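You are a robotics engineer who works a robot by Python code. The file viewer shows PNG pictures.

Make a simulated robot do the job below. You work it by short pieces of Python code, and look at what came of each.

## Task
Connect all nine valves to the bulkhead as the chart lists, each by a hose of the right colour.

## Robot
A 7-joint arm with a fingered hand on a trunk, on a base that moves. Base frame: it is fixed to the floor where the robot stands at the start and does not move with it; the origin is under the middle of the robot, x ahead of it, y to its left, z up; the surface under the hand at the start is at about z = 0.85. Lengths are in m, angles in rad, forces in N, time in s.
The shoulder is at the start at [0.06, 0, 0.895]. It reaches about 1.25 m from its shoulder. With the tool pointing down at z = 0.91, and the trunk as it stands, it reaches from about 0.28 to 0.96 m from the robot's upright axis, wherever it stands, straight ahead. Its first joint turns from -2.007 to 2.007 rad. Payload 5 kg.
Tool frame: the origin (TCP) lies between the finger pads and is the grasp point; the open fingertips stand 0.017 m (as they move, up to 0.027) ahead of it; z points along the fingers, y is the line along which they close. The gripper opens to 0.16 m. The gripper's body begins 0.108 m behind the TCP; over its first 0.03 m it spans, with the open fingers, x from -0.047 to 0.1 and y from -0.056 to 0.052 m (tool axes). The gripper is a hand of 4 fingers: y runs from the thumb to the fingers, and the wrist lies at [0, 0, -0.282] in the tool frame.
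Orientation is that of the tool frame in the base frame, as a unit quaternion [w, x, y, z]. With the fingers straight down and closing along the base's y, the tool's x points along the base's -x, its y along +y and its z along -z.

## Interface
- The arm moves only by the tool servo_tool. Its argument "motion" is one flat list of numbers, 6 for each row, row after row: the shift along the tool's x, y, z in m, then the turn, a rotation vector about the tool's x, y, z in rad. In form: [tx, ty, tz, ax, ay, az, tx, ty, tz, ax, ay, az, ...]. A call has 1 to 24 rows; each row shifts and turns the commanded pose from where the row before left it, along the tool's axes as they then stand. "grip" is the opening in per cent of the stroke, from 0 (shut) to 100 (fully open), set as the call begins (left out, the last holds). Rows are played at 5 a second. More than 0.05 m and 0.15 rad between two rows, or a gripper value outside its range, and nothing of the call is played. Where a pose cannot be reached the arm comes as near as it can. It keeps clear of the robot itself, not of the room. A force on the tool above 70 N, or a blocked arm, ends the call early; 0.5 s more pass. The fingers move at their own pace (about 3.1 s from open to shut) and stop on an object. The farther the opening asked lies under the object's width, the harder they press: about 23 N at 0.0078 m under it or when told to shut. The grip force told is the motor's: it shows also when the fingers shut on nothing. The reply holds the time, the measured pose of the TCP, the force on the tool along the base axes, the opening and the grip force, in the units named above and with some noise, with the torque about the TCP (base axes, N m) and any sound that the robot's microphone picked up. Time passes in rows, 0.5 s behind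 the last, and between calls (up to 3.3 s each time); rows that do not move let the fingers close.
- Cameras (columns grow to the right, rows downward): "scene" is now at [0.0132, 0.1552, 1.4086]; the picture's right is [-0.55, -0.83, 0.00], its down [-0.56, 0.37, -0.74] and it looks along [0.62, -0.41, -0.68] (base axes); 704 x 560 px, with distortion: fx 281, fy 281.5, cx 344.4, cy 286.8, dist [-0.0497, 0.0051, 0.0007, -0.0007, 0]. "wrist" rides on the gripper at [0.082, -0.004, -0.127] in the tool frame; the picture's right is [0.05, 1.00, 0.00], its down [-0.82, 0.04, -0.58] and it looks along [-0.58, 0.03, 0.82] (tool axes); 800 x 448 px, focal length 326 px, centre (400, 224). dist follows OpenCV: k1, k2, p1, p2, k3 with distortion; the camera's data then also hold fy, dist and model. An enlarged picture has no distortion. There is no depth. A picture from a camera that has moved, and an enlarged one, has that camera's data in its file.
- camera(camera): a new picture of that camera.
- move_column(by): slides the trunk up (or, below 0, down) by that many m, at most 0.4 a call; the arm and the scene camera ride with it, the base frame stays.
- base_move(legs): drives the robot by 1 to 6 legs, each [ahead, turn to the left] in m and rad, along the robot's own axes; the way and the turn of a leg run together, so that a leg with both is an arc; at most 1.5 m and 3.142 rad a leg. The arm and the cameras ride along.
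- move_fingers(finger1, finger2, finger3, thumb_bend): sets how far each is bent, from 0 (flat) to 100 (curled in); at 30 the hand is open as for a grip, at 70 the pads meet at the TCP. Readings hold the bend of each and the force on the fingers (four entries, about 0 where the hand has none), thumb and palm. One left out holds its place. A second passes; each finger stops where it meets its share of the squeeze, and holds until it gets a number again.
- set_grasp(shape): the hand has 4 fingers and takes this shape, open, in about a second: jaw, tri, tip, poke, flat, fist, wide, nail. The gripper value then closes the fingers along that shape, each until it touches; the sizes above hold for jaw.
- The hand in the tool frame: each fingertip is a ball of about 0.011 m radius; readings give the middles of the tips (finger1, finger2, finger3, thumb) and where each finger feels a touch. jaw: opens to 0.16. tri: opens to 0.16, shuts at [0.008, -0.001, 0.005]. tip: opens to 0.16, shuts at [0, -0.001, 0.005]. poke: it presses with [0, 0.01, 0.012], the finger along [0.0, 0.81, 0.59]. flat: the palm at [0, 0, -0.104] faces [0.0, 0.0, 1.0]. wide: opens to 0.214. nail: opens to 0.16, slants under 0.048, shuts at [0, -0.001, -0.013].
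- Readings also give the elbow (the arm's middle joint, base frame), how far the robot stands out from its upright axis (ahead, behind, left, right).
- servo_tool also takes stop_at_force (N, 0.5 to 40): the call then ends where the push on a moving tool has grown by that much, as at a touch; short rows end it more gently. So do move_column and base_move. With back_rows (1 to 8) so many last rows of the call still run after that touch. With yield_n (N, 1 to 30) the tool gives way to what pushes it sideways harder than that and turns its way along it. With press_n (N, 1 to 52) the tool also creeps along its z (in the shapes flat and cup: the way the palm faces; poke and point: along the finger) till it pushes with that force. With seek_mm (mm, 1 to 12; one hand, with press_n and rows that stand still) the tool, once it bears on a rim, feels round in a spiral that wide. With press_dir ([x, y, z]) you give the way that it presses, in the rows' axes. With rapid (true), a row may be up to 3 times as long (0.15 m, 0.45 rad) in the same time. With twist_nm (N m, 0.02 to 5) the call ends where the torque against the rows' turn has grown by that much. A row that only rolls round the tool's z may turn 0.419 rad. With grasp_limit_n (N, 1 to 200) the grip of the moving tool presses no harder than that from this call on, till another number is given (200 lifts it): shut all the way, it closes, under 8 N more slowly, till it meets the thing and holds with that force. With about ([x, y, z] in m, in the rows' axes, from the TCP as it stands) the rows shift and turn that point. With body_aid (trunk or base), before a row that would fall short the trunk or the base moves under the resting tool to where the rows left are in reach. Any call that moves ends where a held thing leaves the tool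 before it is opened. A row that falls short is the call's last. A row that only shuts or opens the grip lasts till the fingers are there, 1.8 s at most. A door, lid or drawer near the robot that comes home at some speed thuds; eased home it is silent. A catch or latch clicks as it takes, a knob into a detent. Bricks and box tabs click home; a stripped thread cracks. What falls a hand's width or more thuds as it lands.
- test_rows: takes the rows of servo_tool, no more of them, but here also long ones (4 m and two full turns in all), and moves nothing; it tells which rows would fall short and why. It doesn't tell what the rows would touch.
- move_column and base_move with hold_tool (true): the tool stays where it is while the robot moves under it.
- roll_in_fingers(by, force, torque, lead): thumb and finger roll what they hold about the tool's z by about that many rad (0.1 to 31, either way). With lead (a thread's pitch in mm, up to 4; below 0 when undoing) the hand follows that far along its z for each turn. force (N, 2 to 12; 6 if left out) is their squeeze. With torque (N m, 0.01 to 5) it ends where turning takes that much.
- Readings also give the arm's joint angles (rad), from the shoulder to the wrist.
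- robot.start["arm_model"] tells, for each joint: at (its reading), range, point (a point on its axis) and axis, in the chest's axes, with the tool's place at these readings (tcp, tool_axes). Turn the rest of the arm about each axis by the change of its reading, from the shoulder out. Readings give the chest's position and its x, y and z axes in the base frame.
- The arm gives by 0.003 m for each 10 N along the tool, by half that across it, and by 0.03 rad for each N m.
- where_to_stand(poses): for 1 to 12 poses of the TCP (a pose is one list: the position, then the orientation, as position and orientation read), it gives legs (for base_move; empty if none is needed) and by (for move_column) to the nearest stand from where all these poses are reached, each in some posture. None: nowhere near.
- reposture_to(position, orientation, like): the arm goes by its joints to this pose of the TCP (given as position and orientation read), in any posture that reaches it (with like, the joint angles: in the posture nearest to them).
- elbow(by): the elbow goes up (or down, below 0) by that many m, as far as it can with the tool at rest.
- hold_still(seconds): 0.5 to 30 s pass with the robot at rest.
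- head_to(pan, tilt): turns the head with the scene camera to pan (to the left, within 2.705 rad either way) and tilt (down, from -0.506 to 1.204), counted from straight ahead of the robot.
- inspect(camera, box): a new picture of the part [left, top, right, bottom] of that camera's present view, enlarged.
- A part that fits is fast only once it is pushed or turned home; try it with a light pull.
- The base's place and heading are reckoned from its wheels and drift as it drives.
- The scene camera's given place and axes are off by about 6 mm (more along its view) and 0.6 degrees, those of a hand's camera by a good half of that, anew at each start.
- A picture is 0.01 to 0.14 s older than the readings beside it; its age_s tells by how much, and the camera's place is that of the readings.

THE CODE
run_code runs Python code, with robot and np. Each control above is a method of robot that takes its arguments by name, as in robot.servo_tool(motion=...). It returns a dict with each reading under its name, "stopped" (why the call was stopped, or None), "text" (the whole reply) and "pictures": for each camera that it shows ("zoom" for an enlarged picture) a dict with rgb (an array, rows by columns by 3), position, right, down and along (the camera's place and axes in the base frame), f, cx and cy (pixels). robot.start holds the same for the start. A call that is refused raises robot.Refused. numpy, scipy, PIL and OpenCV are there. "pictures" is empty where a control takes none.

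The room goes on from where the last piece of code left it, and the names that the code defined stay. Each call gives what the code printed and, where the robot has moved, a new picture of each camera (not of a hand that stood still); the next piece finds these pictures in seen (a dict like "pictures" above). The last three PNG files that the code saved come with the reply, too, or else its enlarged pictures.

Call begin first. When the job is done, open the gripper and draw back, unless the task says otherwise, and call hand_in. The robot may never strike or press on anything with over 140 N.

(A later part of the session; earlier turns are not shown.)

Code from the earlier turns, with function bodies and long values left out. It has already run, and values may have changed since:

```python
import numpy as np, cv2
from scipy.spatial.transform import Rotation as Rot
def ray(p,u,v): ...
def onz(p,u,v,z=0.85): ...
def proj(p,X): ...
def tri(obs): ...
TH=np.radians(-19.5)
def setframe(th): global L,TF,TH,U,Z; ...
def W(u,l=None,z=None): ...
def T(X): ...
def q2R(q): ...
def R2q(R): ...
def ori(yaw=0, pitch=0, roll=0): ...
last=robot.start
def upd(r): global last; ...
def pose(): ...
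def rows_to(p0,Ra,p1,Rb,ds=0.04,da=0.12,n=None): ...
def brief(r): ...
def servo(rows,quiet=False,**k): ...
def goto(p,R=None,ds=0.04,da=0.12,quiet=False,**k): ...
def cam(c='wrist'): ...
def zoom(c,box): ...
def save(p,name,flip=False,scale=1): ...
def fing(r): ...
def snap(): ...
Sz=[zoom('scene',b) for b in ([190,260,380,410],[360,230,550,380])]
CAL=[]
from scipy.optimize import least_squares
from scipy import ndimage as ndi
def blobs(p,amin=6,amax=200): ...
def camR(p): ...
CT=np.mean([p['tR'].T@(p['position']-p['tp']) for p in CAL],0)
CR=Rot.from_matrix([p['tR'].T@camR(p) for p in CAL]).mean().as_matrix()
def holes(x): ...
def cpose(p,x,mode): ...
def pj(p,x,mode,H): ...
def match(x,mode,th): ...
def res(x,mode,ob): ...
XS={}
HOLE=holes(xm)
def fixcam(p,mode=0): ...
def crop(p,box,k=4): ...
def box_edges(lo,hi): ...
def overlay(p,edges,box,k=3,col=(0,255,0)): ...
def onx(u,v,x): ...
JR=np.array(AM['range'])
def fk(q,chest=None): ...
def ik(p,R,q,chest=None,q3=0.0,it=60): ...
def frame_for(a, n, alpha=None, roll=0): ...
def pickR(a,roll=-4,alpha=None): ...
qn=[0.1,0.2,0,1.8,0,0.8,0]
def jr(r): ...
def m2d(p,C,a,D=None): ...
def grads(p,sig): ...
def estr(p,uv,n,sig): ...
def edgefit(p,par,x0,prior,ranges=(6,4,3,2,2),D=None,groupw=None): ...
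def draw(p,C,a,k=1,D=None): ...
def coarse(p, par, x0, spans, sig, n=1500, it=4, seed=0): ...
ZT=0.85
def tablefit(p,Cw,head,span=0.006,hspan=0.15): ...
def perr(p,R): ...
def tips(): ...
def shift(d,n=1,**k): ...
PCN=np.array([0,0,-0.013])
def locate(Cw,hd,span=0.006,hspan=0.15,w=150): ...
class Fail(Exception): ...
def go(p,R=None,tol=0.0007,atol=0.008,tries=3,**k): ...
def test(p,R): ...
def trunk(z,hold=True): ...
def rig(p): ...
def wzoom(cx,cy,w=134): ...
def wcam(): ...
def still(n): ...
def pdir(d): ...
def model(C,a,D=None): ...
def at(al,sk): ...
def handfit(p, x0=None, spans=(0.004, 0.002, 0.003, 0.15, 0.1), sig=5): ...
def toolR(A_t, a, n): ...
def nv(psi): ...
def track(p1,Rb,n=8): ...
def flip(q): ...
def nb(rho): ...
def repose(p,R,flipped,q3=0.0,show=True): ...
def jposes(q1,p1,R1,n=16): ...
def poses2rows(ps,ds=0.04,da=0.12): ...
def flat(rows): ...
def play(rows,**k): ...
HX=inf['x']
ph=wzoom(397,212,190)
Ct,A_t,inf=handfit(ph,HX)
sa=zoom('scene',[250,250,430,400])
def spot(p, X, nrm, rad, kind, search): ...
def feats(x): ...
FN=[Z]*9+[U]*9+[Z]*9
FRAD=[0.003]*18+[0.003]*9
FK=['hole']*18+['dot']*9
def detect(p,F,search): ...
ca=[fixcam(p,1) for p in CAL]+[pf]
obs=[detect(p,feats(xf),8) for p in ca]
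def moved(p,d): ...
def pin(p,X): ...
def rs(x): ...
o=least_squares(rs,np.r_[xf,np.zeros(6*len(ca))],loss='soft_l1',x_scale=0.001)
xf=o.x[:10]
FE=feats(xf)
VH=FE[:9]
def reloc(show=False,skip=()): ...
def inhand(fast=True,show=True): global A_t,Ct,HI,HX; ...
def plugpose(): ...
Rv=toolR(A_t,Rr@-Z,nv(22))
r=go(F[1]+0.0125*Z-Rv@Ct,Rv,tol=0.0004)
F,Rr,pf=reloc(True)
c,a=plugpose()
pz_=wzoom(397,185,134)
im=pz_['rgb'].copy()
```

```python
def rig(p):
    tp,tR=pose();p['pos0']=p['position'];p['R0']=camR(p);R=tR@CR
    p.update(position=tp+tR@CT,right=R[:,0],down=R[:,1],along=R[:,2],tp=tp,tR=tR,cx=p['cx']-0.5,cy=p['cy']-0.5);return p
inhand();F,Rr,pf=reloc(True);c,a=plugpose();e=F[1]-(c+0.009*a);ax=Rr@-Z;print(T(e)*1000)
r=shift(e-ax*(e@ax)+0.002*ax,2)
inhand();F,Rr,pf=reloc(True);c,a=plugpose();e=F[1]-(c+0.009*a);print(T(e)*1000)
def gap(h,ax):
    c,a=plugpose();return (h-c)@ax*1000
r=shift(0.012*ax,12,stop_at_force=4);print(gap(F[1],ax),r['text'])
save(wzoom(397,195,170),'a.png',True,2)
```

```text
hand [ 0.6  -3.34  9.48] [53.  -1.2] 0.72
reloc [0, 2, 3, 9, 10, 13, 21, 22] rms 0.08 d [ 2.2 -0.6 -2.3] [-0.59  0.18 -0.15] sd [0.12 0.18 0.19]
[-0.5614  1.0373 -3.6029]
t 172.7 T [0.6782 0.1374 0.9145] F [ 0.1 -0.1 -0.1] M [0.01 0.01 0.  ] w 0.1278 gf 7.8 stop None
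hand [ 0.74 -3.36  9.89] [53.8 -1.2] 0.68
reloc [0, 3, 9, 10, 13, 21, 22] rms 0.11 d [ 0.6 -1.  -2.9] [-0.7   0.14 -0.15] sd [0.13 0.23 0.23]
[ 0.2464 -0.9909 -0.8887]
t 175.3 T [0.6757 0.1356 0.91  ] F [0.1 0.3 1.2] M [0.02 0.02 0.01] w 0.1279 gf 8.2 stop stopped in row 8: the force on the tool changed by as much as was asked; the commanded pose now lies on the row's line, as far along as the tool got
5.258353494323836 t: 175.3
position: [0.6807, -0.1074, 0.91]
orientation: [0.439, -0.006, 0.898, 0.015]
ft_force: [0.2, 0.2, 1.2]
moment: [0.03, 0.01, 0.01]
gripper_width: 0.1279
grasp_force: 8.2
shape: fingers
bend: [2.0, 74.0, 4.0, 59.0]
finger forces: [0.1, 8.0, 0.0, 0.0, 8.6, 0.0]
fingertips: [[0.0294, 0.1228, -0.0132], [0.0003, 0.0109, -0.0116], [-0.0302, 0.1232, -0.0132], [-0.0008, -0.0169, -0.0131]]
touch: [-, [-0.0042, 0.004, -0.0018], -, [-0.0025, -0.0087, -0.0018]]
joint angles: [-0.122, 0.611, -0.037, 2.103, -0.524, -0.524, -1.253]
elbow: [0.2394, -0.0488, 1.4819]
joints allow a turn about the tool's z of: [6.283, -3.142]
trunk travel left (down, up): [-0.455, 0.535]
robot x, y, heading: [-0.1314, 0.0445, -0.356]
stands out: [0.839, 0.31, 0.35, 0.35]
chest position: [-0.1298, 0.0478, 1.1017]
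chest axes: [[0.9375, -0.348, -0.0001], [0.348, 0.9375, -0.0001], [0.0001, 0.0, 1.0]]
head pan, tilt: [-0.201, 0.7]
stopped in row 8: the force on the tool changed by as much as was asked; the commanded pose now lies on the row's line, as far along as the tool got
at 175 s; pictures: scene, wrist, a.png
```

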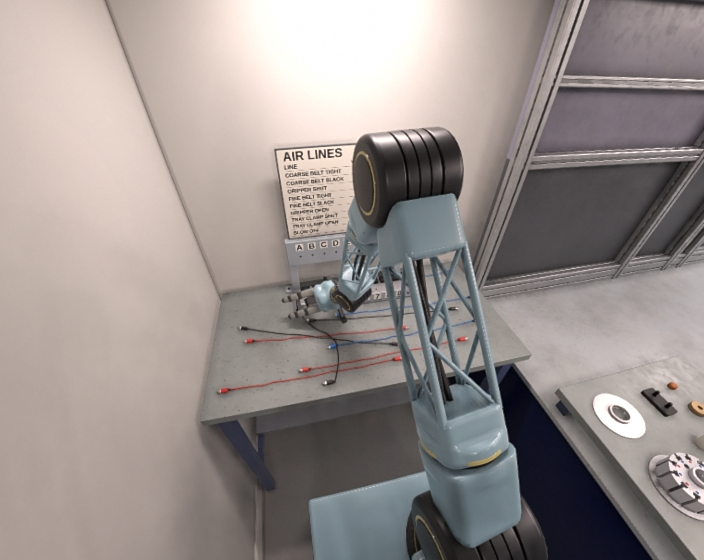

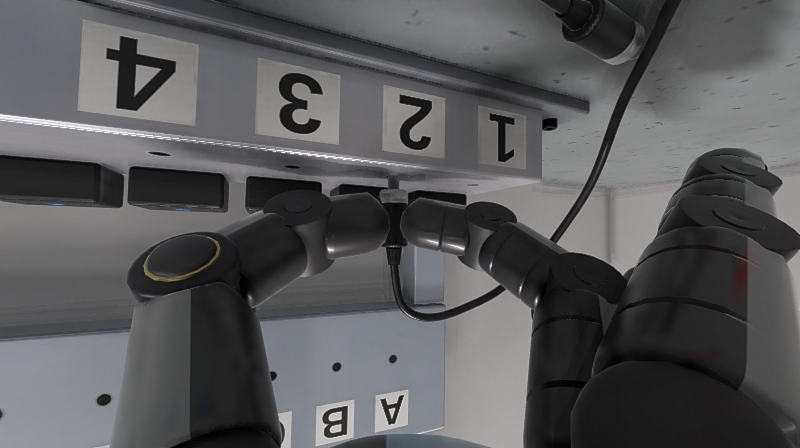

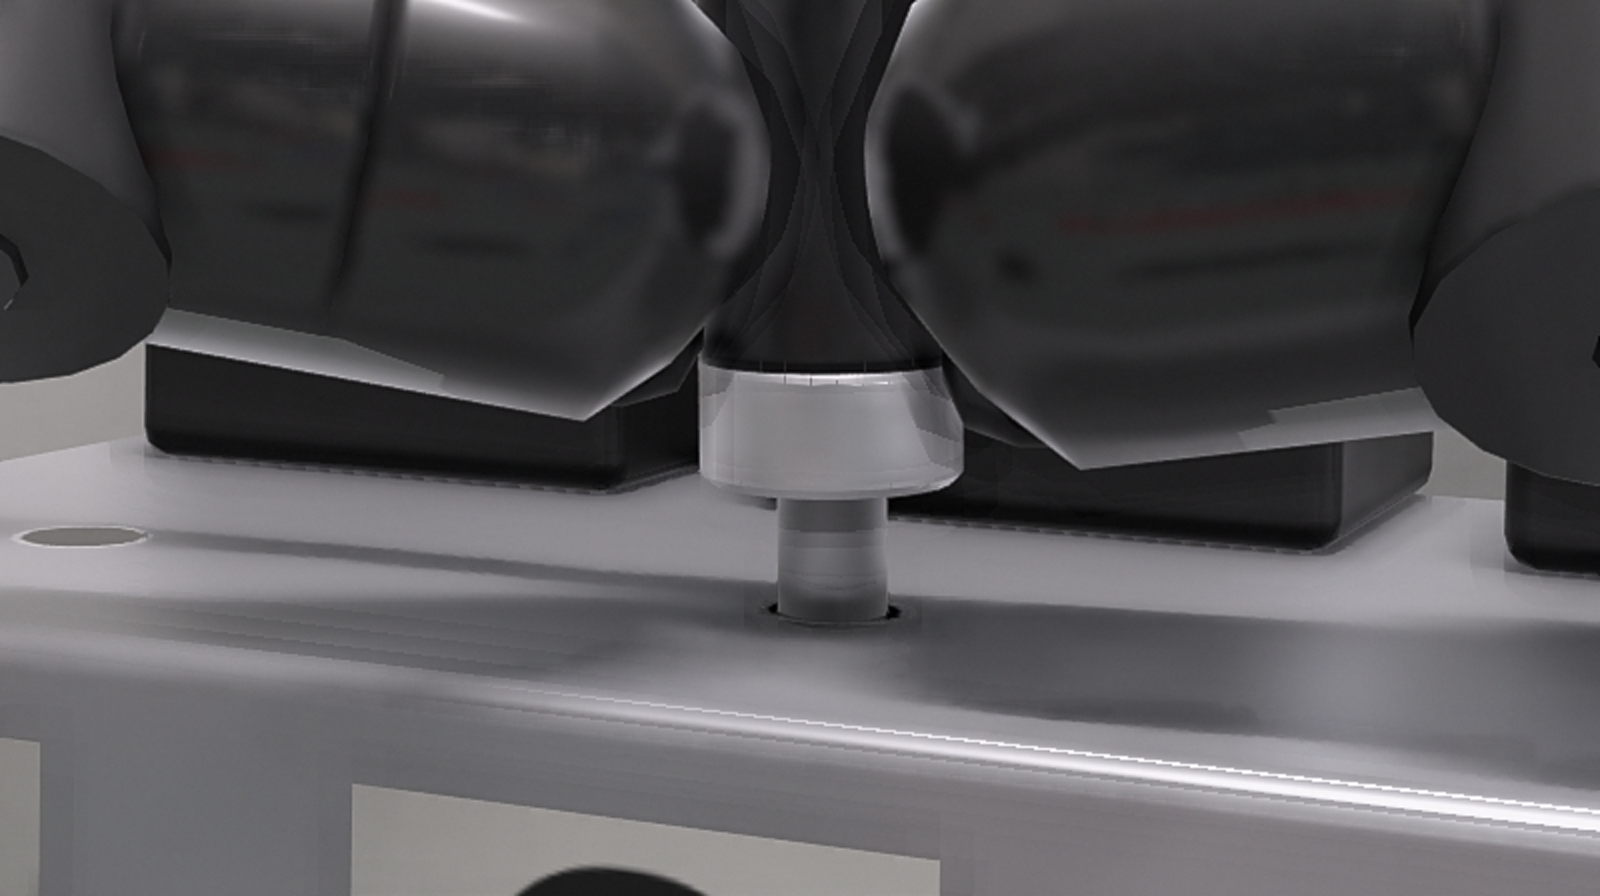

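```python
def heard(r):
    return [l for l in r['text'].split('\n') if any(w in l.lower() for w in('sound','heard','click','thud','crack','microph'))]
ims=[]
for f in (5,8):
    r=servo(still(10),press_n=f,press_dir=pdir(ax));print(gap(F[1],ax),heard(r),r['finger forces'],r.get('mean force'))
    ims.append(wzoom(397,195,170)['rgb'][::-1,::-1])
inhand();print(gap(F[1],ax));print(r['text'])
save(np.vstack(ims),'a.png')
```

```text
t 177.6 T [0.6758 0.1355 0.9097] F [-0.5 -1.3  5.3] M [-0.03 -0.   -0.01] w 0.1279 gf 8.4 stop None
4.955191295912522 [] [0.0, 8.5, 0.1, 0.0, 9.1, 0.0] [-0.26, -0.27, 4.32]
t 179.9 T [0.6762 0.1348 0.9012] F [-0.1 -0.5  2.2] M [-0.02 -0.02  0.  ] w 0.1278 gf 8.8 stop None
-3.5395414289782283 [] [0.0, 7.9, 0.0, 0.0, 8.9, 0.1] [0.0, -0.54, 3.69]
hand [ 4.86 -2.47 20.53] [61.6  2.7] 0.29
-6.1340345786129475
t: 179.9
position: [0.681, -0.1083, 0.9012]
orientation: [0.439, -0.007, 0.898, 0.016]
ft_force: [-0.3, -0.4, 2.2]
mean force: [0.0, -0.54, 3.69]
moment: [-0.03, -0.01, 0.0]
gripper_width: 0.1278
grasp_force: 8.8
shape: fingers
bend: [2.0, 74.0, 4.0, 59.0]
finger forces: [0.0, 7.9, 0.0, 0.0, 8.9, 0.1]
fingertips: [[0.0294, 0.1228, -0.0132], [0.0003, 0.0109, -0.0116], [-0.0302, 0.1232, -0.0132], [-0.0008, -0.0169, -0.0131]]
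touch: [-, [-0.0051, 0.0036, -0.0009], -, [-0.0035, -0.0095, -0.0009]]
joint angles: [-0.129, 0.627, -0.044, 2.103, -0.513, -0.541, -1.264]
elbow: [0.2441, -0.0494, 1.4769]
joints allow a turn about the tool's z of: [6.283, -3.142]
trunk travel left (down, up): [-0.455, 0.535]
robot x, y, heading: [-0.1314, 0.0445, -0.356]
stands out: [0.839, 0.31, 0.35, 0.35]
chest position: [-0.1299, 0.0478, 1.1017]
chest axes: [[0.9375, -0.348, 0.0], [0.348, 0.9375, 0.0], [0.0, 0.0001, 1.0]]
head pan, tilt: [-0.201, 0.7]
at 181 s; pictures: scene, wrist, a.png
```

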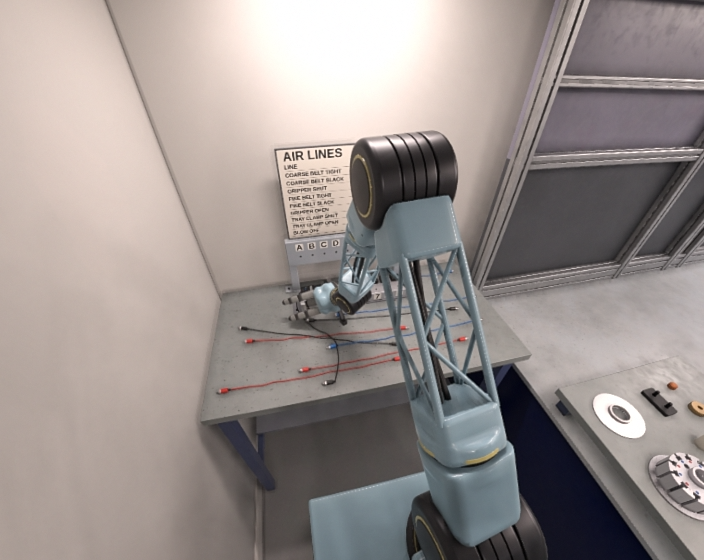

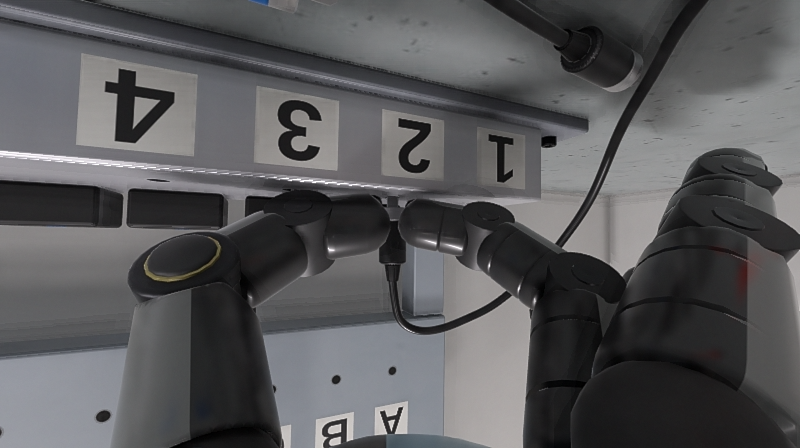

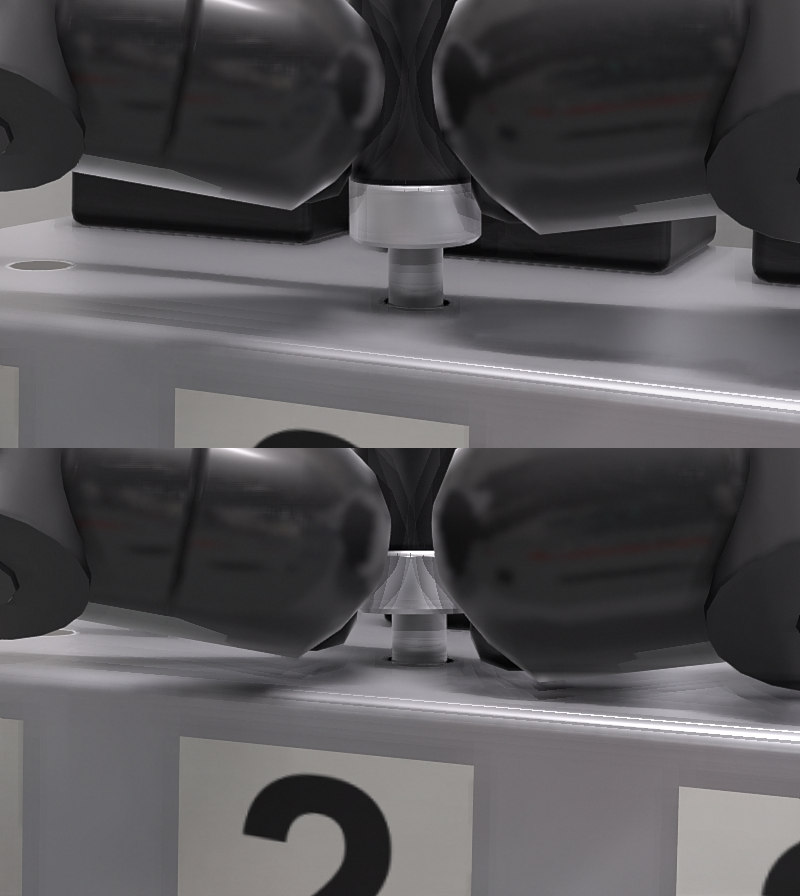

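```python
r=shift(-0.001*ax,1)
r=servo(still(4),grip=11);fing(r);print(r['shape'],r.get('touch'))
i1=wzoom(397,215,200)['rgb'][::-1,::-1]
r=shift(-0.010*ax,4);fing(r);print(r.get('touch'))
i2=wzoom(397,205,200)['rgb'][::-1,::-1]
save(np.vstack([i1,i2]),'a.png')
```

```text
t 180.8 T [0.6761 0.135  0.9008] F [-0.6 -0.5  1. ] M [ 0.   -0.01 -0.01] w 0.1278 gf 7.3 stop None
t 182.8 T [0.6763 0.1352 0.9012] F [0.3 0.3 0.3] M [ 0.02 -0.    0.02] w 0.0181 gf 0.2 stop None
[2.0, 71.0, 2.0, 56.0] [[0.0294, 0.1228, -0.0132], [-0.0005, 0.019, -0.0122], [-0.0302, 0.1232, -0.0132], [0.0005, -0.0218, -0.0139]] 0.0181 [0.1, 0.0, 0.0, 0.1, 0.0, 0.0] 0.2
nail None
t 184.0 T [0.6774 0.1379 0.9129] F [ 0.1 -0.3  0.9] M [0.04 0.01 0.04] w 0.0181 gf 0.1 stop None
[2.0, 71.0, 2.0, 56.0] [[0.0294, 0.1228, -0.0132], [-0.0005, 0.019, -0.0122], [-0.0302, 0.1232, -0.0132], [0.0005, -0.0218, -0.0139]] 0.0181 [0.0, 0.0, 0.1, 0.0, 0.0, 0.0] 0.1
None
at 184 s; pictures: scene, wrist, a.png
```

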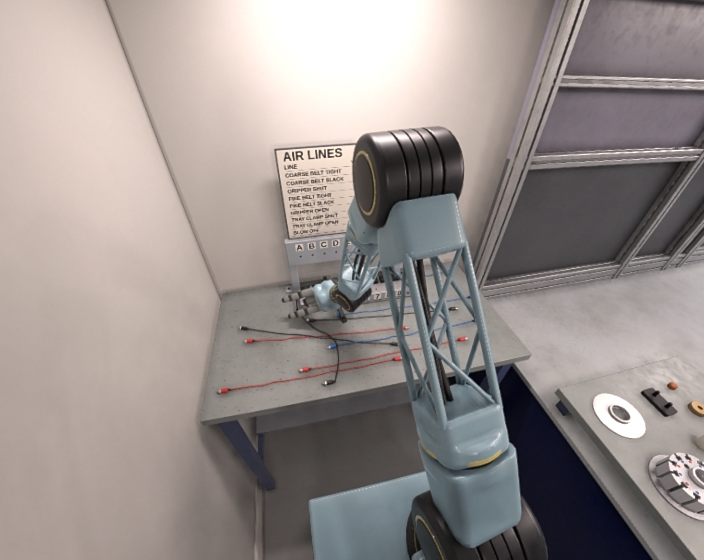

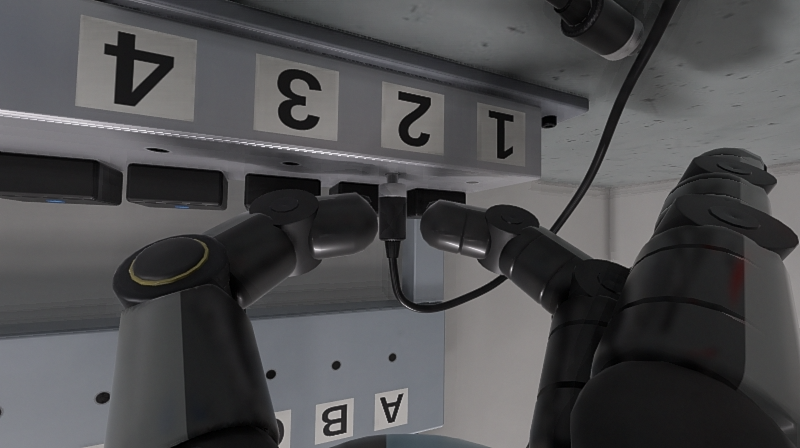

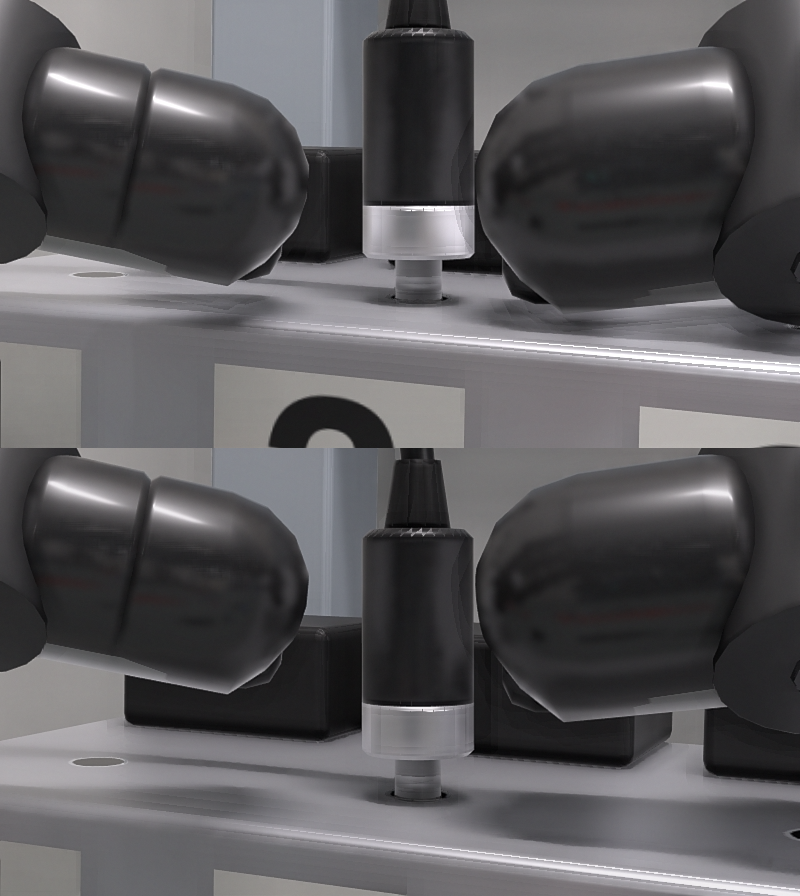

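```python
HX=np.array([0.003,-0.0034,0.0095,np.radians(53),-0.02]);inhand(False);c,a=plugpose();print('gap',gap(F[1],ax),T(c-F[1])*1000,T(a))
p0,R=pose();tgt=c-0.0215*ax;cur=p0+R@(PCN+[0,-0.002,0]);print(T(tgt-cur)*1000)
r=go(p0+tgt-cur,R)
r=servo(still(8),grip=0,grasp_limit_n=200);fing(r);print(r.get('touch'))
r=upd(robot.move_fingers(finger1=0,finger3=0));fing(r);print(tips())
i1=wzoom(397,205,200)['rgb'][::-1,::-1];z0=pose()[0]@ax
r=shift(0.012*ax,12,stop_at_force=16);print((pose()[0]@ax-z0)*1000,heard(r));fing(r);print(r['text'])
i2=wzoom(397,205,200)['rgb'][::-1,::-1]
save(np.vstack([i1,i2]),'a.png')
```

```text
hand [ 3.56 -3.89 10.68] [54.5 -2.4] 0.78
gap 5.462559844186047 [0.4009 1.1423 5.4567] [-0.0307 -0.0336 -0.999 ]
[10.6012  1.8241  2.0709]
t 188.5 T [0.6881 0.14   0.9149] F [ 1.3 -0.1  0. ] M [ 0.04 -0.01 -0.04] w 0.0072 gf 22.8 stop None
[19.0, 74.0, 27.0, 87.0] [[0.0304, 0.102, 0.0018], [0.0006, 0.0134, -0.013], [-0.0295, 0.0947, 0.0033], [0.0001, -0.0164, -0.0148]] 0.0072 [0.1, 19.8, 0.0, 0.0, 21.0, 0.1] 22.8
[None, [-0.0002, 0.0052, -0.0131], None, [0.0009, -0.0063, -0.0135]]
[12.0, 74.0, 5.0, 87.0] [[0.0294, 0.1119, -0.0039], [0.0006, 0.0134, -0.013], [-0.0302, 0.121, -0.012], [0.0001, -0.0164, -0.0148]] 0.1169 [0.1, 19.8, 0.0, 0.0, 21.1, 0.0] 20.8
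[[0.6269 0.2365 0.8964]
 [0.6734 0.1484 0.9227]
 [0.6519 0.2552 0.9486]
 [0.6834 0.1203 0.9236]]
t 192.1 T [0.6881 0.1388 0.9076] F [ 1.9 -2.3 14.5] M [-0.09  0.16  0.01] w 0.1177 gf 23.3 stop None
7.302456322354378 ['heard: snap']
[11.0, 74.0, 4.0, 87.0] [[0.0297, 0.1128, -0.0045], [0.0006, 0.0134, -0.013], [-0.0297, 0.1225, -0.0143], [0.0001, -0.0164, -0.0148]] 0.1177 [0.1, 21.9, 0.1, 0.0, 25.2, 0.1] 23.3
t: 192.1
position: [0.6935, -0.1087, 0.9076]
orientation: [0.442, -0.006, 0.897, 0.015]
ft_force: [1.0, -2.8, 14.5]
moment: [-0.03, 0.18, 0.01]
gripper_width: 0.1177
grasp_force: 23.3
shape: fingers
bend: [11.0, 74.0, 4.0, 87.0]
finger forces: [0.1, 21.9, 0.1, 0.0, 25.2, 0.1]
fingertips: [[0.0297, 0.1128, -0.0045], [0.0006, 0.0134, -0.013], [-0.0297, 0.1225, -0.0143], [0.0001, -0.0164, -0.0148]]
touch: [-, [0.0003, 0.0061, -0.0142], -, [0.0012, -0.0069, -0.0135]]
joint angles: [-0.127, 0.63, -0.038, 2.073, -0.525, -0.517, -1.246]
elbow: [0.2467, -0.0486, 1.4758]
joints allow a turn about the tool's z of: [6.283, -3.142]
trunk travel left (down, up): [-0.455, 0.535]
robot x, y, heading: [-0.1314, 0.0445, -0.356]
stands out: [0.85, 0.31, 0.35, 0.35]
chest position: [-0.1306, 0.0477, 1.0996]
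chest axes: [[0.9375, -0.3481, 0.0006], [0.3481, 0.9375, 0.0001], [-0.0006, 0.0001, 1.0]]
head pan, tilt: [-0.201, 0.7]
heard: snap
at 192 s; pictures: scene, wrist, a.png
```

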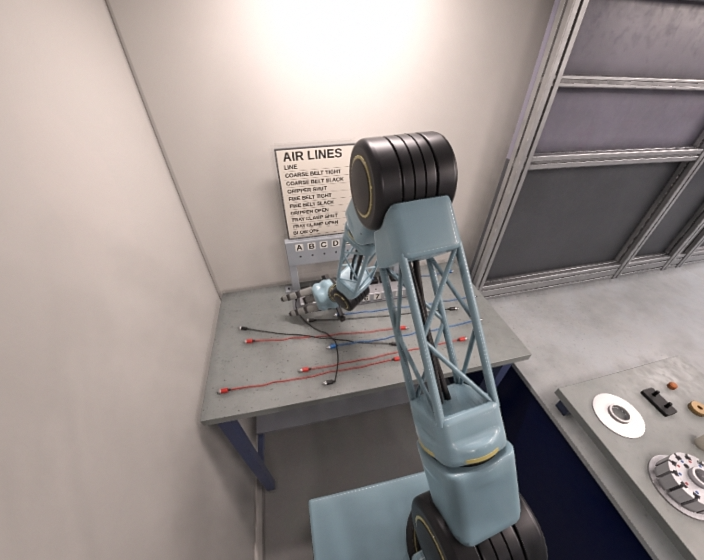

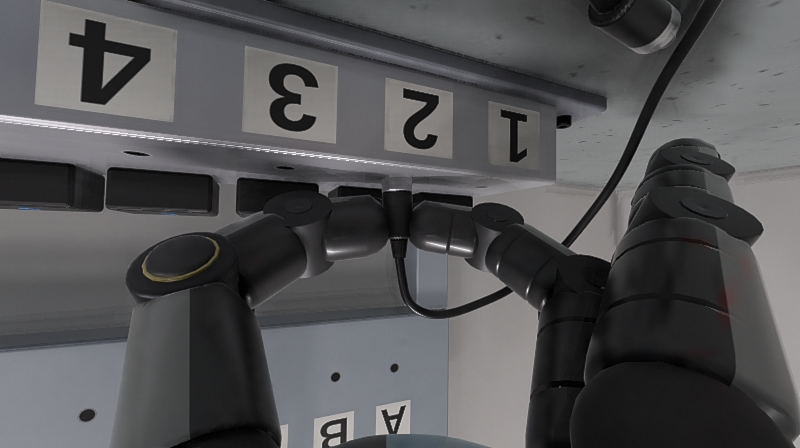

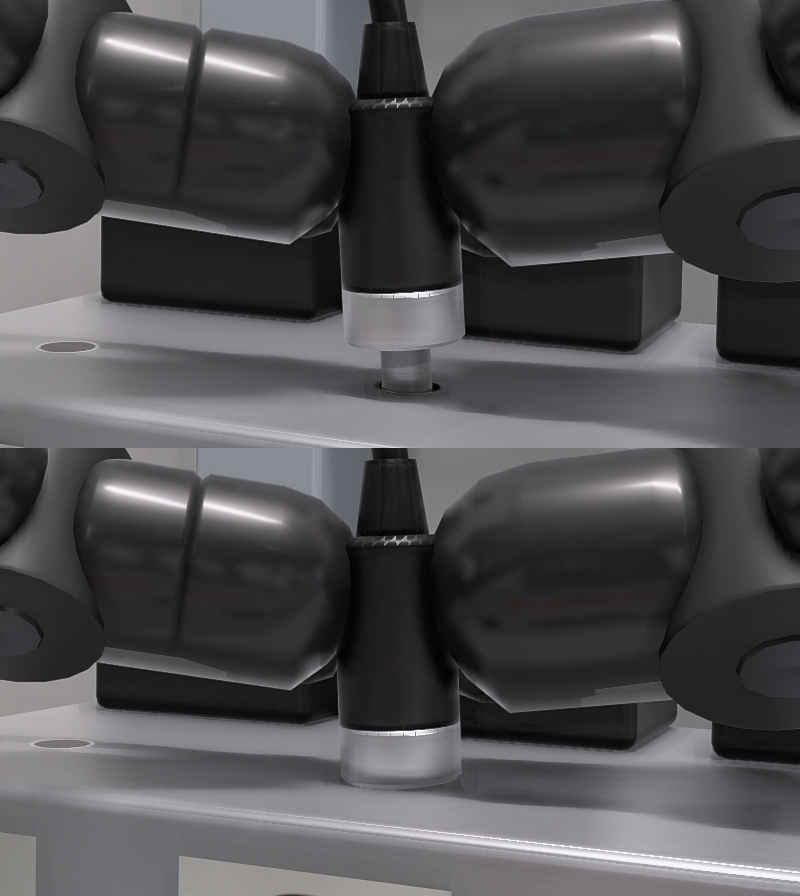

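```python
r=shift(-0.004*ax,4)
r=shift(-0.003*ax,6,stop_at_force=4);print(heard(r))
r=upd(robot.hold_still(seconds=0.6));print(r['ft_force'],r.get('mean force'))
i1=wzoom(397,205,200)['rgb'][::-1,::-1]
r=servo(still(3),grip=12);fing(r)
nd=nv(22)
r=shift(-0.025*nd+0.012*Z,3);r=shift(-0.04*nd+0.06*Z,3);print(heard(r))
i2=wzoom(400,110,300)['rgb'][::-1,::-1]
save(np.vstack([i1,i2]),'a.png')
```

```text
t 193.2 T [0.6881 0.139  0.908 ] F [ 2.2 -1.2  5.6] M [-0.02  0.06  0.02] w 0.1177 gf 23.1 stop None
t 194.7 T [0.6875 0.1394 0.9086] F [ 1.8 -1.1 -0.1] M [ 0.01 -0.02  0.03] w 0.1177 gf 20.1 stop None
[]
[0.4, -1.5, 0.3] [1.14, -2.45, -0.08]
t 196.9 T [0.6872 0.139  0.9101] F [-0.2  0.2 -0.4] M [ 0.01 -0.02  0.01] w 0.0202 gf 0.0 stop None
[2.0, 71.0, 2.0, 55.0] [[0.0299, 0.1238, -0.0144], [0.0004, 0.0201, -0.0123], [-0.0297, 0.1236, -0.015], [0.0003, -0.0234, -0.0139]] 0.0202 [0.1, 0.0, 0.1, 0.0, 0.0, 0.1] 0.0
t 198.0 T [0.6653 0.1305 0.9216] F [ 0.4  1.1 -0.5] M [-0.03 -0.   -0.02] w 0.0203 gf 0.1 stop None
t 199.0 T [0.6275 0.1159 0.9812] F [ 0.3  0.3 -0.1] M [-0.    0.01 -0.01] w 0.0203 gf 0.1 stop None
[]
at 199 s; pictures: scene, wrist, a.png
```

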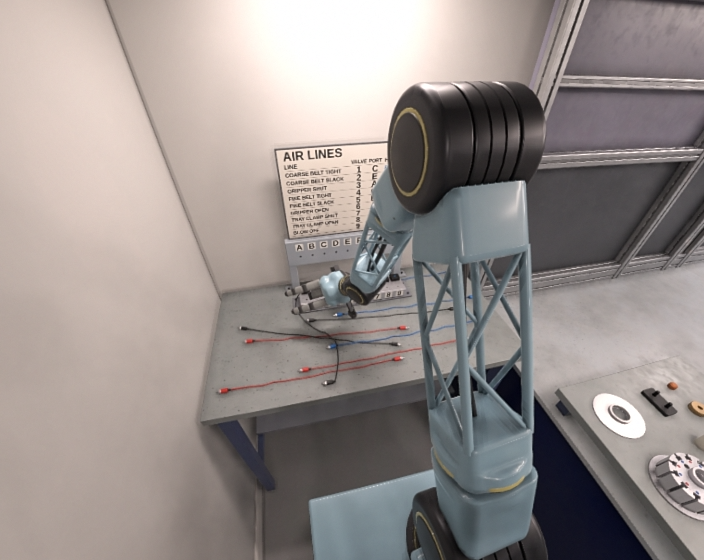

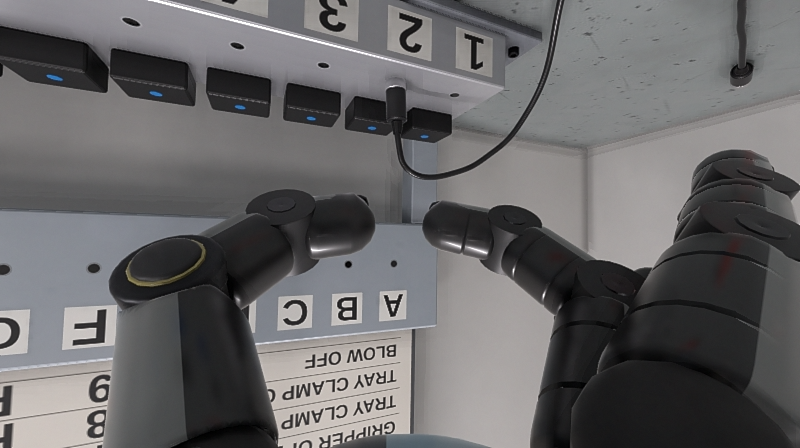

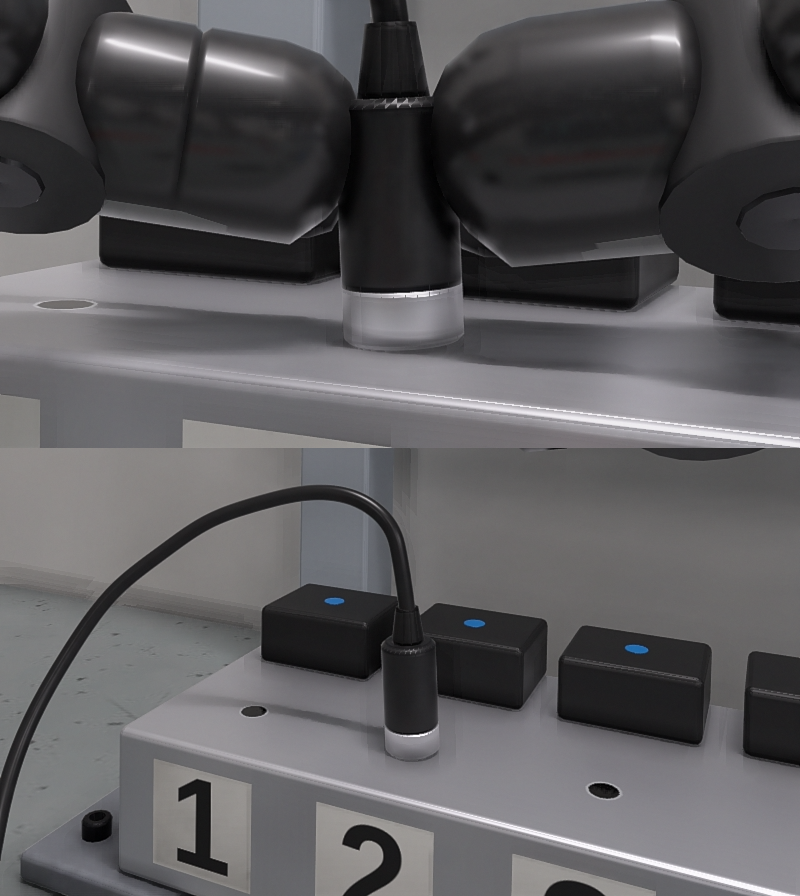

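```python
HP=np.array([[0,0.02,-0.013,.012],[0,-0.022,-0.013,.013],[0,0.046,-0.02,.015],[0,-0.05,-0.018,.016],[0,-0.068,-0.055,.016],[0,0.058,-0.055,.014],
 [0.03,0.125,-0.015,.011],[-0.03,0.125,-0.015,.011],[0.03,0.09,-0.06,.013],[-0.03,0.09,-0.06,.013],[0.082,-0.004,-0.127,.022],[-0.07,0,-0.16,.02],[0,0,-0.14,.06],[0,0,-0.21,.05],[0,0,-0.282,.065]])
v5=T(VH[4])
BOX={'table':([0.302,-0.53,0.8],[0.85,0.52,0.85]),'wallL':([-1,0.51,0],[1,0.7,3]),'wallB':([0.835,-0.6,0],[1,0.6,3]),
 'block':(v5+[-0.021,-0.205,-0.05],v5+[0.06,0.205,0]),'plate':(v5+[-0.03,-0.235,-0.05],v5+[0.07,0.235,-0.036]),'sol':(v5+[0.030,-0.2,0],v5+[0.058,0.2,0.018]),
 'panel':(v5+[0.1027,-0.23,0.085],v5+[0.135,0.23,0.192]),'chart':(v5+[0.127,-0.215,0.19],v5+[0.16,0.215,0.55]),
 'leg1':(v5+[0.1027,0.19,-0.05],v5+[0.135,0.23,0.1]),'leg2':(v5+[0.1027,-0.23,-0.05],v5+[0.135,-0.19,0.1])}
def clear(p,R,skip=()):
    P=T(HP[:,:3]@R.T+p);out=(9,None,None)
    for k,(lo,hi) in BOX.items():
        if k in skip:continue
        lo=np.array(lo);hi=np.array(hi);dd=np.maximum(lo-P,P-hi)
        d=np.where((dd<0).all(1),dd.max(1),np.linalg.norm(np.maximum(dd,0),axis=1))-HP[:,3]
        if d.min()<out[0]:out=(round(float(d.min()),4),k,int(d.argmin()))
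    return out
def solve(p,R,flipped):
    q,e=ik(p,R,qn)
    if e>0.002:raise Fail('ik %f'%e)
    return flip(q) if flipped else q
def jmove(p,R,flipped,margin=0.02,dry=False,n=20,**k):
    q1=solve(p,R,flipped)
    if (q1<JR[:,0]+0.03).any() or (q1>JR[:,1]-0.03).any():raise Fail('limits %s'%q1.round(2))
    ps=jposes(q1,p,R,n);cl=min((clear(*x) for x in ps[1:]),key=lambda c:c[0])
    rows=poses2rows(ps)
    if dry:
        print(q1.round(2),cl,len(rows));[print(T(x[0]).round(3)) for x in ps[::4]];return
    if cl[0]<margin:raise Fail('clearance %s'%(cl,))
    r=play(rows,**k);r=go(p,R,tol=0.002,atol=0.02)
    if np.abs(np.array(r['joint angles'])-q1)[4:].max()>0.8:print('other posture',np.round(r['joint angles'],2),q1.round(2))
    return r
def dirv(hd):return np.array([np.cos(hd),np.sin(hd),0])
def pickpose(C,hd,alpha,h=0.0,s=0.0185,roll=0):
    a=dirv(hd);R=pickR(a,roll,np.radians(abs(alpha)))
    if alpha<0:R=pickR(a,-roll,np.radians(abs(alpha)))@np.diag([-1.,-1,1])   # camera on the hose side
    P=C-s*a;P[2]=ZT+0.0135+h
    return P-R@(PCN+[0,-0.002,0]),R
r=servo(still(1),grip=16,quiet=True)
r=go(W(0.56,0.06,1.05),tol=0.003)
Cg=onz(Sz[1],163,394,0.8565);hd=TH-np.pi/2+0.03
p,R=pickpose(Cg,hd,46,0.08);jmove(p,R,False,dry=True)
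r=jmove(p,R,False);jr(r)
```

```text
[-0.22  0.41 -0.    2.31 -1.03  0.92 -2.1 ] (0.0126, 'table', 7) 20
[0.56  0.061 1.049]
[0.532 0.038 0.984]
[0.496 0.008 0.938]
[ 0.456 -0.028  0.914]
[ 0.417 -0.063  0.913]
[ 0.384 -0.093  0.934]
Traceback (most recent call last):
  File "code47", line 41, in <module>
    r=jmove(p,R,False);jr(r)
  File "code47", line 27, in jmove
    if cl[0]<margin:raise Fail('clearance %s'%(cl,))
                    ^^^^^^^^^^^^^^^^^^^^^^^^^^^^^^^^
Fail: clearance (0.0126, 'table', 7)
at 201 s; pictures: scene, wrist
```

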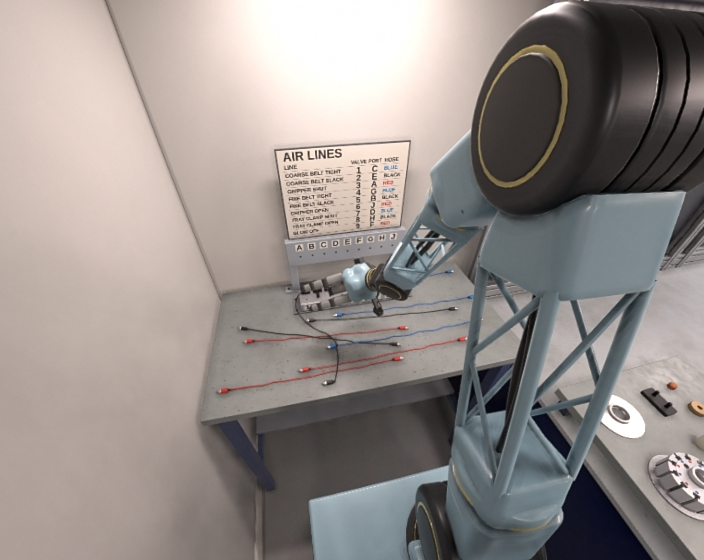

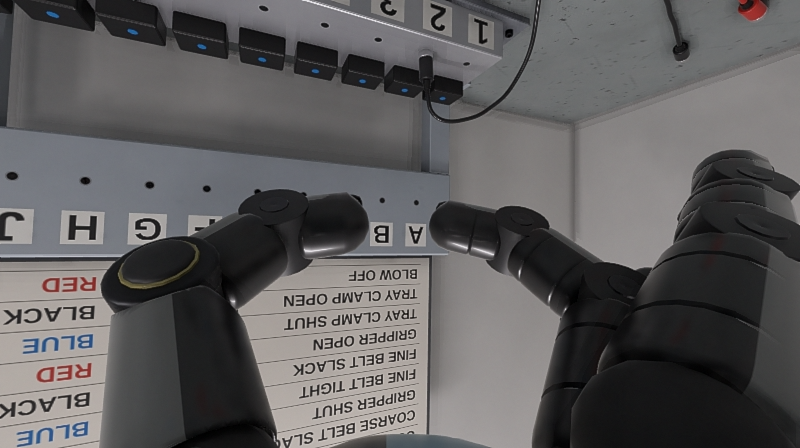

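```python
r=jmove(*pickpose(Cg,hd,46,0.17),False,margin=0.04);jr(r)
r=go(*pickpose(Cg,hd,46,0.045),tol=0.002)
C,hd,inf=locate(Cg,hd,0.014,0.2,190);print(T(C),np.degrees(hd-TH),inf['inl']);save(inf['im'],'a.png')
```

```text
q [ 0.1   0.26  0.35  2.27 -0.97  1.11 -2.25] []
[ 0.3834 -0.0918  0.8566] -91.1863943484457 0.8384615384615385
at 209 s; pictures: scene, wrist, a.png
```

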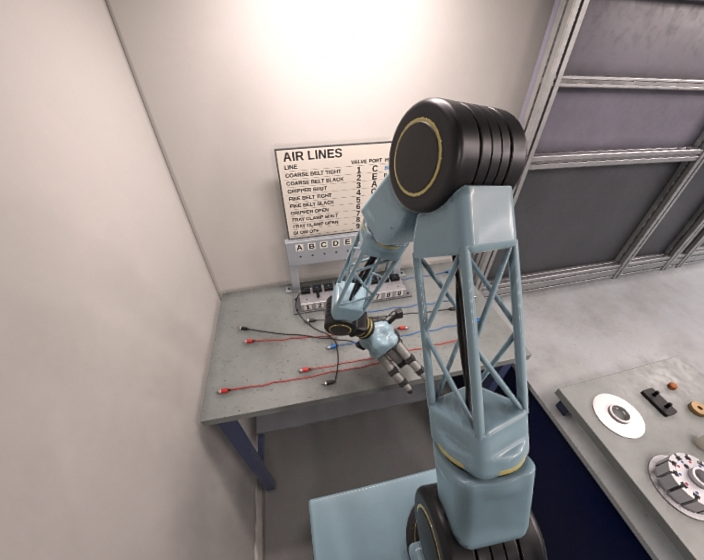

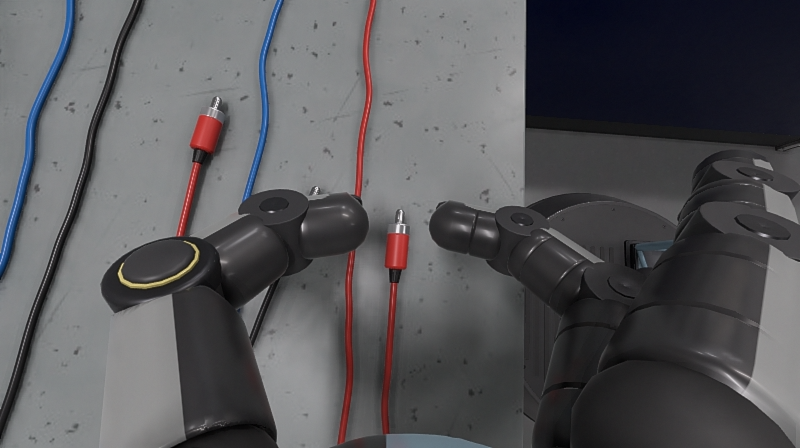

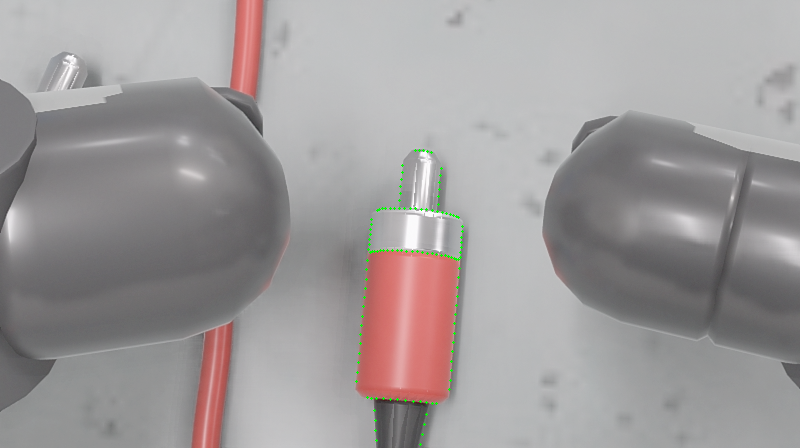

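```python
Cg=onz(Sz[1],462,316,0.8565);hd=TH-np.pi/2
r=go(*pickpose(C,hd,55,0.08),tol=0.003)
r=go(*pickpose(Cg,hd,55,0.08),tol=0.003);jr(r)
r=go(*pickpose(Cg,hd,55,0.04),tol=0.002)
C,hd,inf=locate(Cg,hd,0.014,0.2,190);print(T(C),np.degrees(hd-TH),inf['inl']);save(inf['im'],'a.png')
print(clear(*pickpose(C,hd,55,0.0)))
```

```text
q [ 0.55  0.46  0.15  2.11 -1.2   0.67 -2.56] []
[ 0.403  -0.3894  0.8531] -85.40459460439628 0.14615384615384616
(0.0005, 'table', 1)
at 215 s; pictures: scene, wrist, a.png
```

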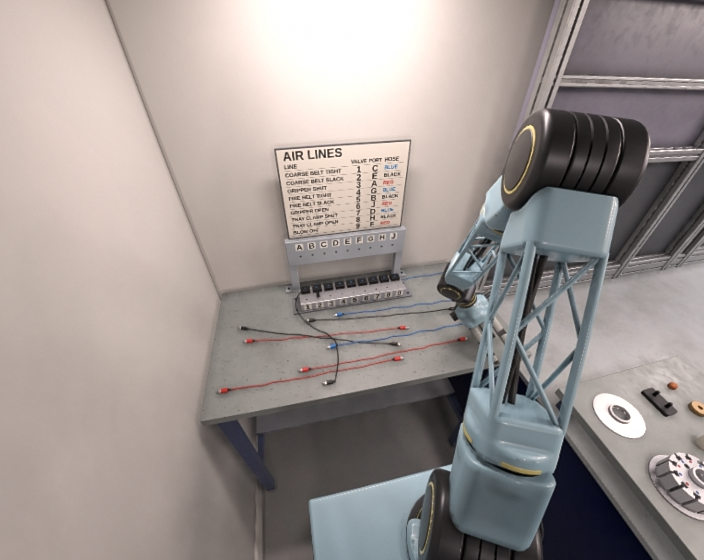

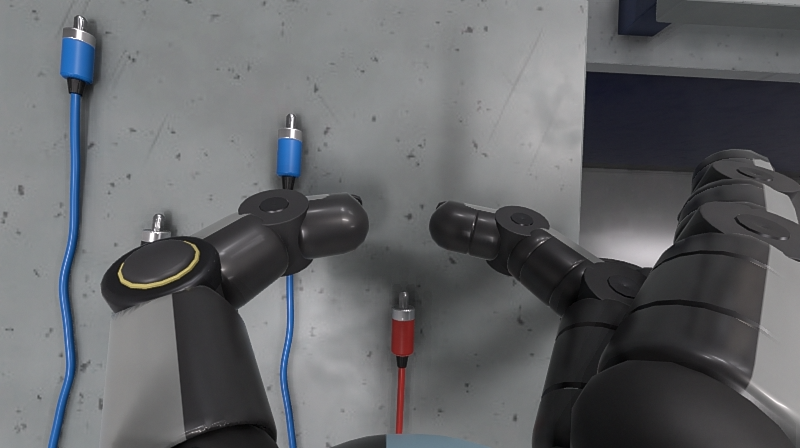

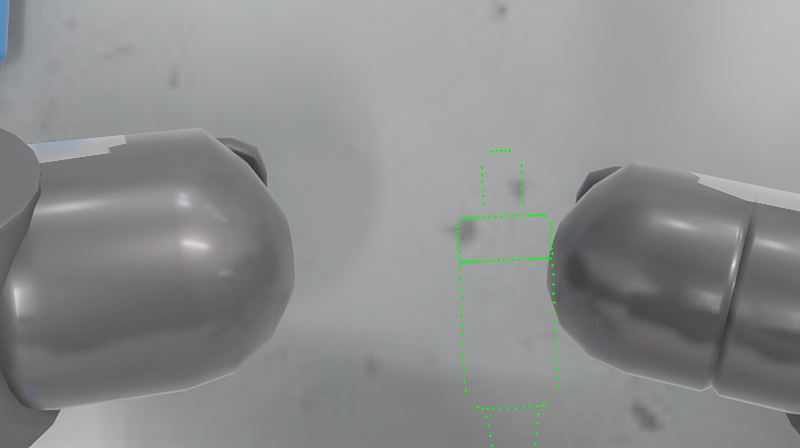

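```python
def guess(p,u1,v1,u2,v2):
    a=onz(p,u1,v1,0.8565);b=onz(p,u2,v2,0.8565);return a,np.arctan2(*(a-b)[1::-1])
def find(C,hd,alpha,span=0.014,hspan=0.25,h=0.035):
    go(*pickpose(C,hd,alpha,h),tol=0.002,atol=0.02)
    C,hd,inf=locate(C,hd,span,hspan,190);print('found',T(C),round(np.degrees(hd-TH),1),round(inf['inl'],2));save(inf['im'],'a.png')
    if inf['inl']<0.45:raise Fail('plug not found')
    return C,hd
def held():
    f=last['finger forces'];return f[1]>1 and f[4]>1
def pick(C,hd,alpha,s=0.0185,roll=0,limit=20):
    global HX
    go(*pickpose(C,hd,alpha,0.014,s,roll))
    C,hd,inf=locate(C,hd,0.004,0.06,190)
    if inf['inl']<0.45:save(inf['im'],'a.png');raise Fail('plug not found (2)')
    go(*pickpose(C,hd,alpha,0.007,s,roll))
    r=shift(-0.014*Z,10,stop_at_force=3,quiet=True);t=tips();print('touch: tips z',t[:,2],r['finger forces'])
    if min(t[1,2],t[3,2])>ZT+0.0175:
        save(rig(cam()),'b.png');raise Fail('tips high')
    r=servo(still(6),grip=0,grasp_limit_n=5,press_n=3,press_dir=pdir(-Z),quiet=True);fing(r)
    r=shift(0.02*Z,5,quiet=True)
    if r['stopped'] or not held():fing(r);raise Fail('not held %s'%r['stopped'])
    r=shift(0.02*Z,3,quiet=True)
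    r=servo(still(5),grip=0,grasp_limit_n=limit,quiet=True)
    r=upd(robot.move_fingers(finger1=0,finger3=0));fing(r)
    if not held():raise Fail('lost')
    if alpha>0:
        al=np.radians(alpha+2);d=al-np.radians(46);s0=s-0.0175
        HX=np.array([s0*np.cos(d)+0.009*np.sin(d),-0.003,0.009*np.cos(d)-s0*np.sin(d),al,0])
        inf=inhand(False);save(inf['im'],'b.png')
    return C,hd
Cg,hd=guess(rig(cam()),403,308,402,355)
C,hd=find(Cg,hd,55);print(clear(*pickpose(C,hd,55,0.0)))
C,hd=pick(C,hd,55)
```

```text
found [ 0.4111 -0.334   0.8572] -89.4 0.92
(0.0005, 'table', 1)
touch: tips z [0.8814 0.8616 0.8469 0.8645] [0.0, 0.0, 0.0, 0.0, 0.8, 0.0]
[22.0, 74.0, 8.0, 59.0] [[0.03, 0.1004, 0.0013], [-0.0008, 0.0109, -0.0126], [-0.0299, 0.1166, -0.0087], [-0.0001, -0.0171, -0.0144]] 0.0056 [0.0, 4.2, 5.1, 0.0, 4.2, 0.0] 5.5
[4.0, 74.0, 5.0, 59.0] [[0.0292, 0.122, -0.0122], [-0.0008, 0.0109, -0.0126], [-0.0303, 0.1195, -0.0105], [-0.0001, -0.0171, -0.0144]] 0.1266 [0.0, 7.7, 0.1, 0.0, 7.7, 0.0] 7.8
hand [ 3.11 -3.08  7.97] [59.9  1. ] 0.62
at 231 s; pictures: scene, wrist, a.png, b.png
```

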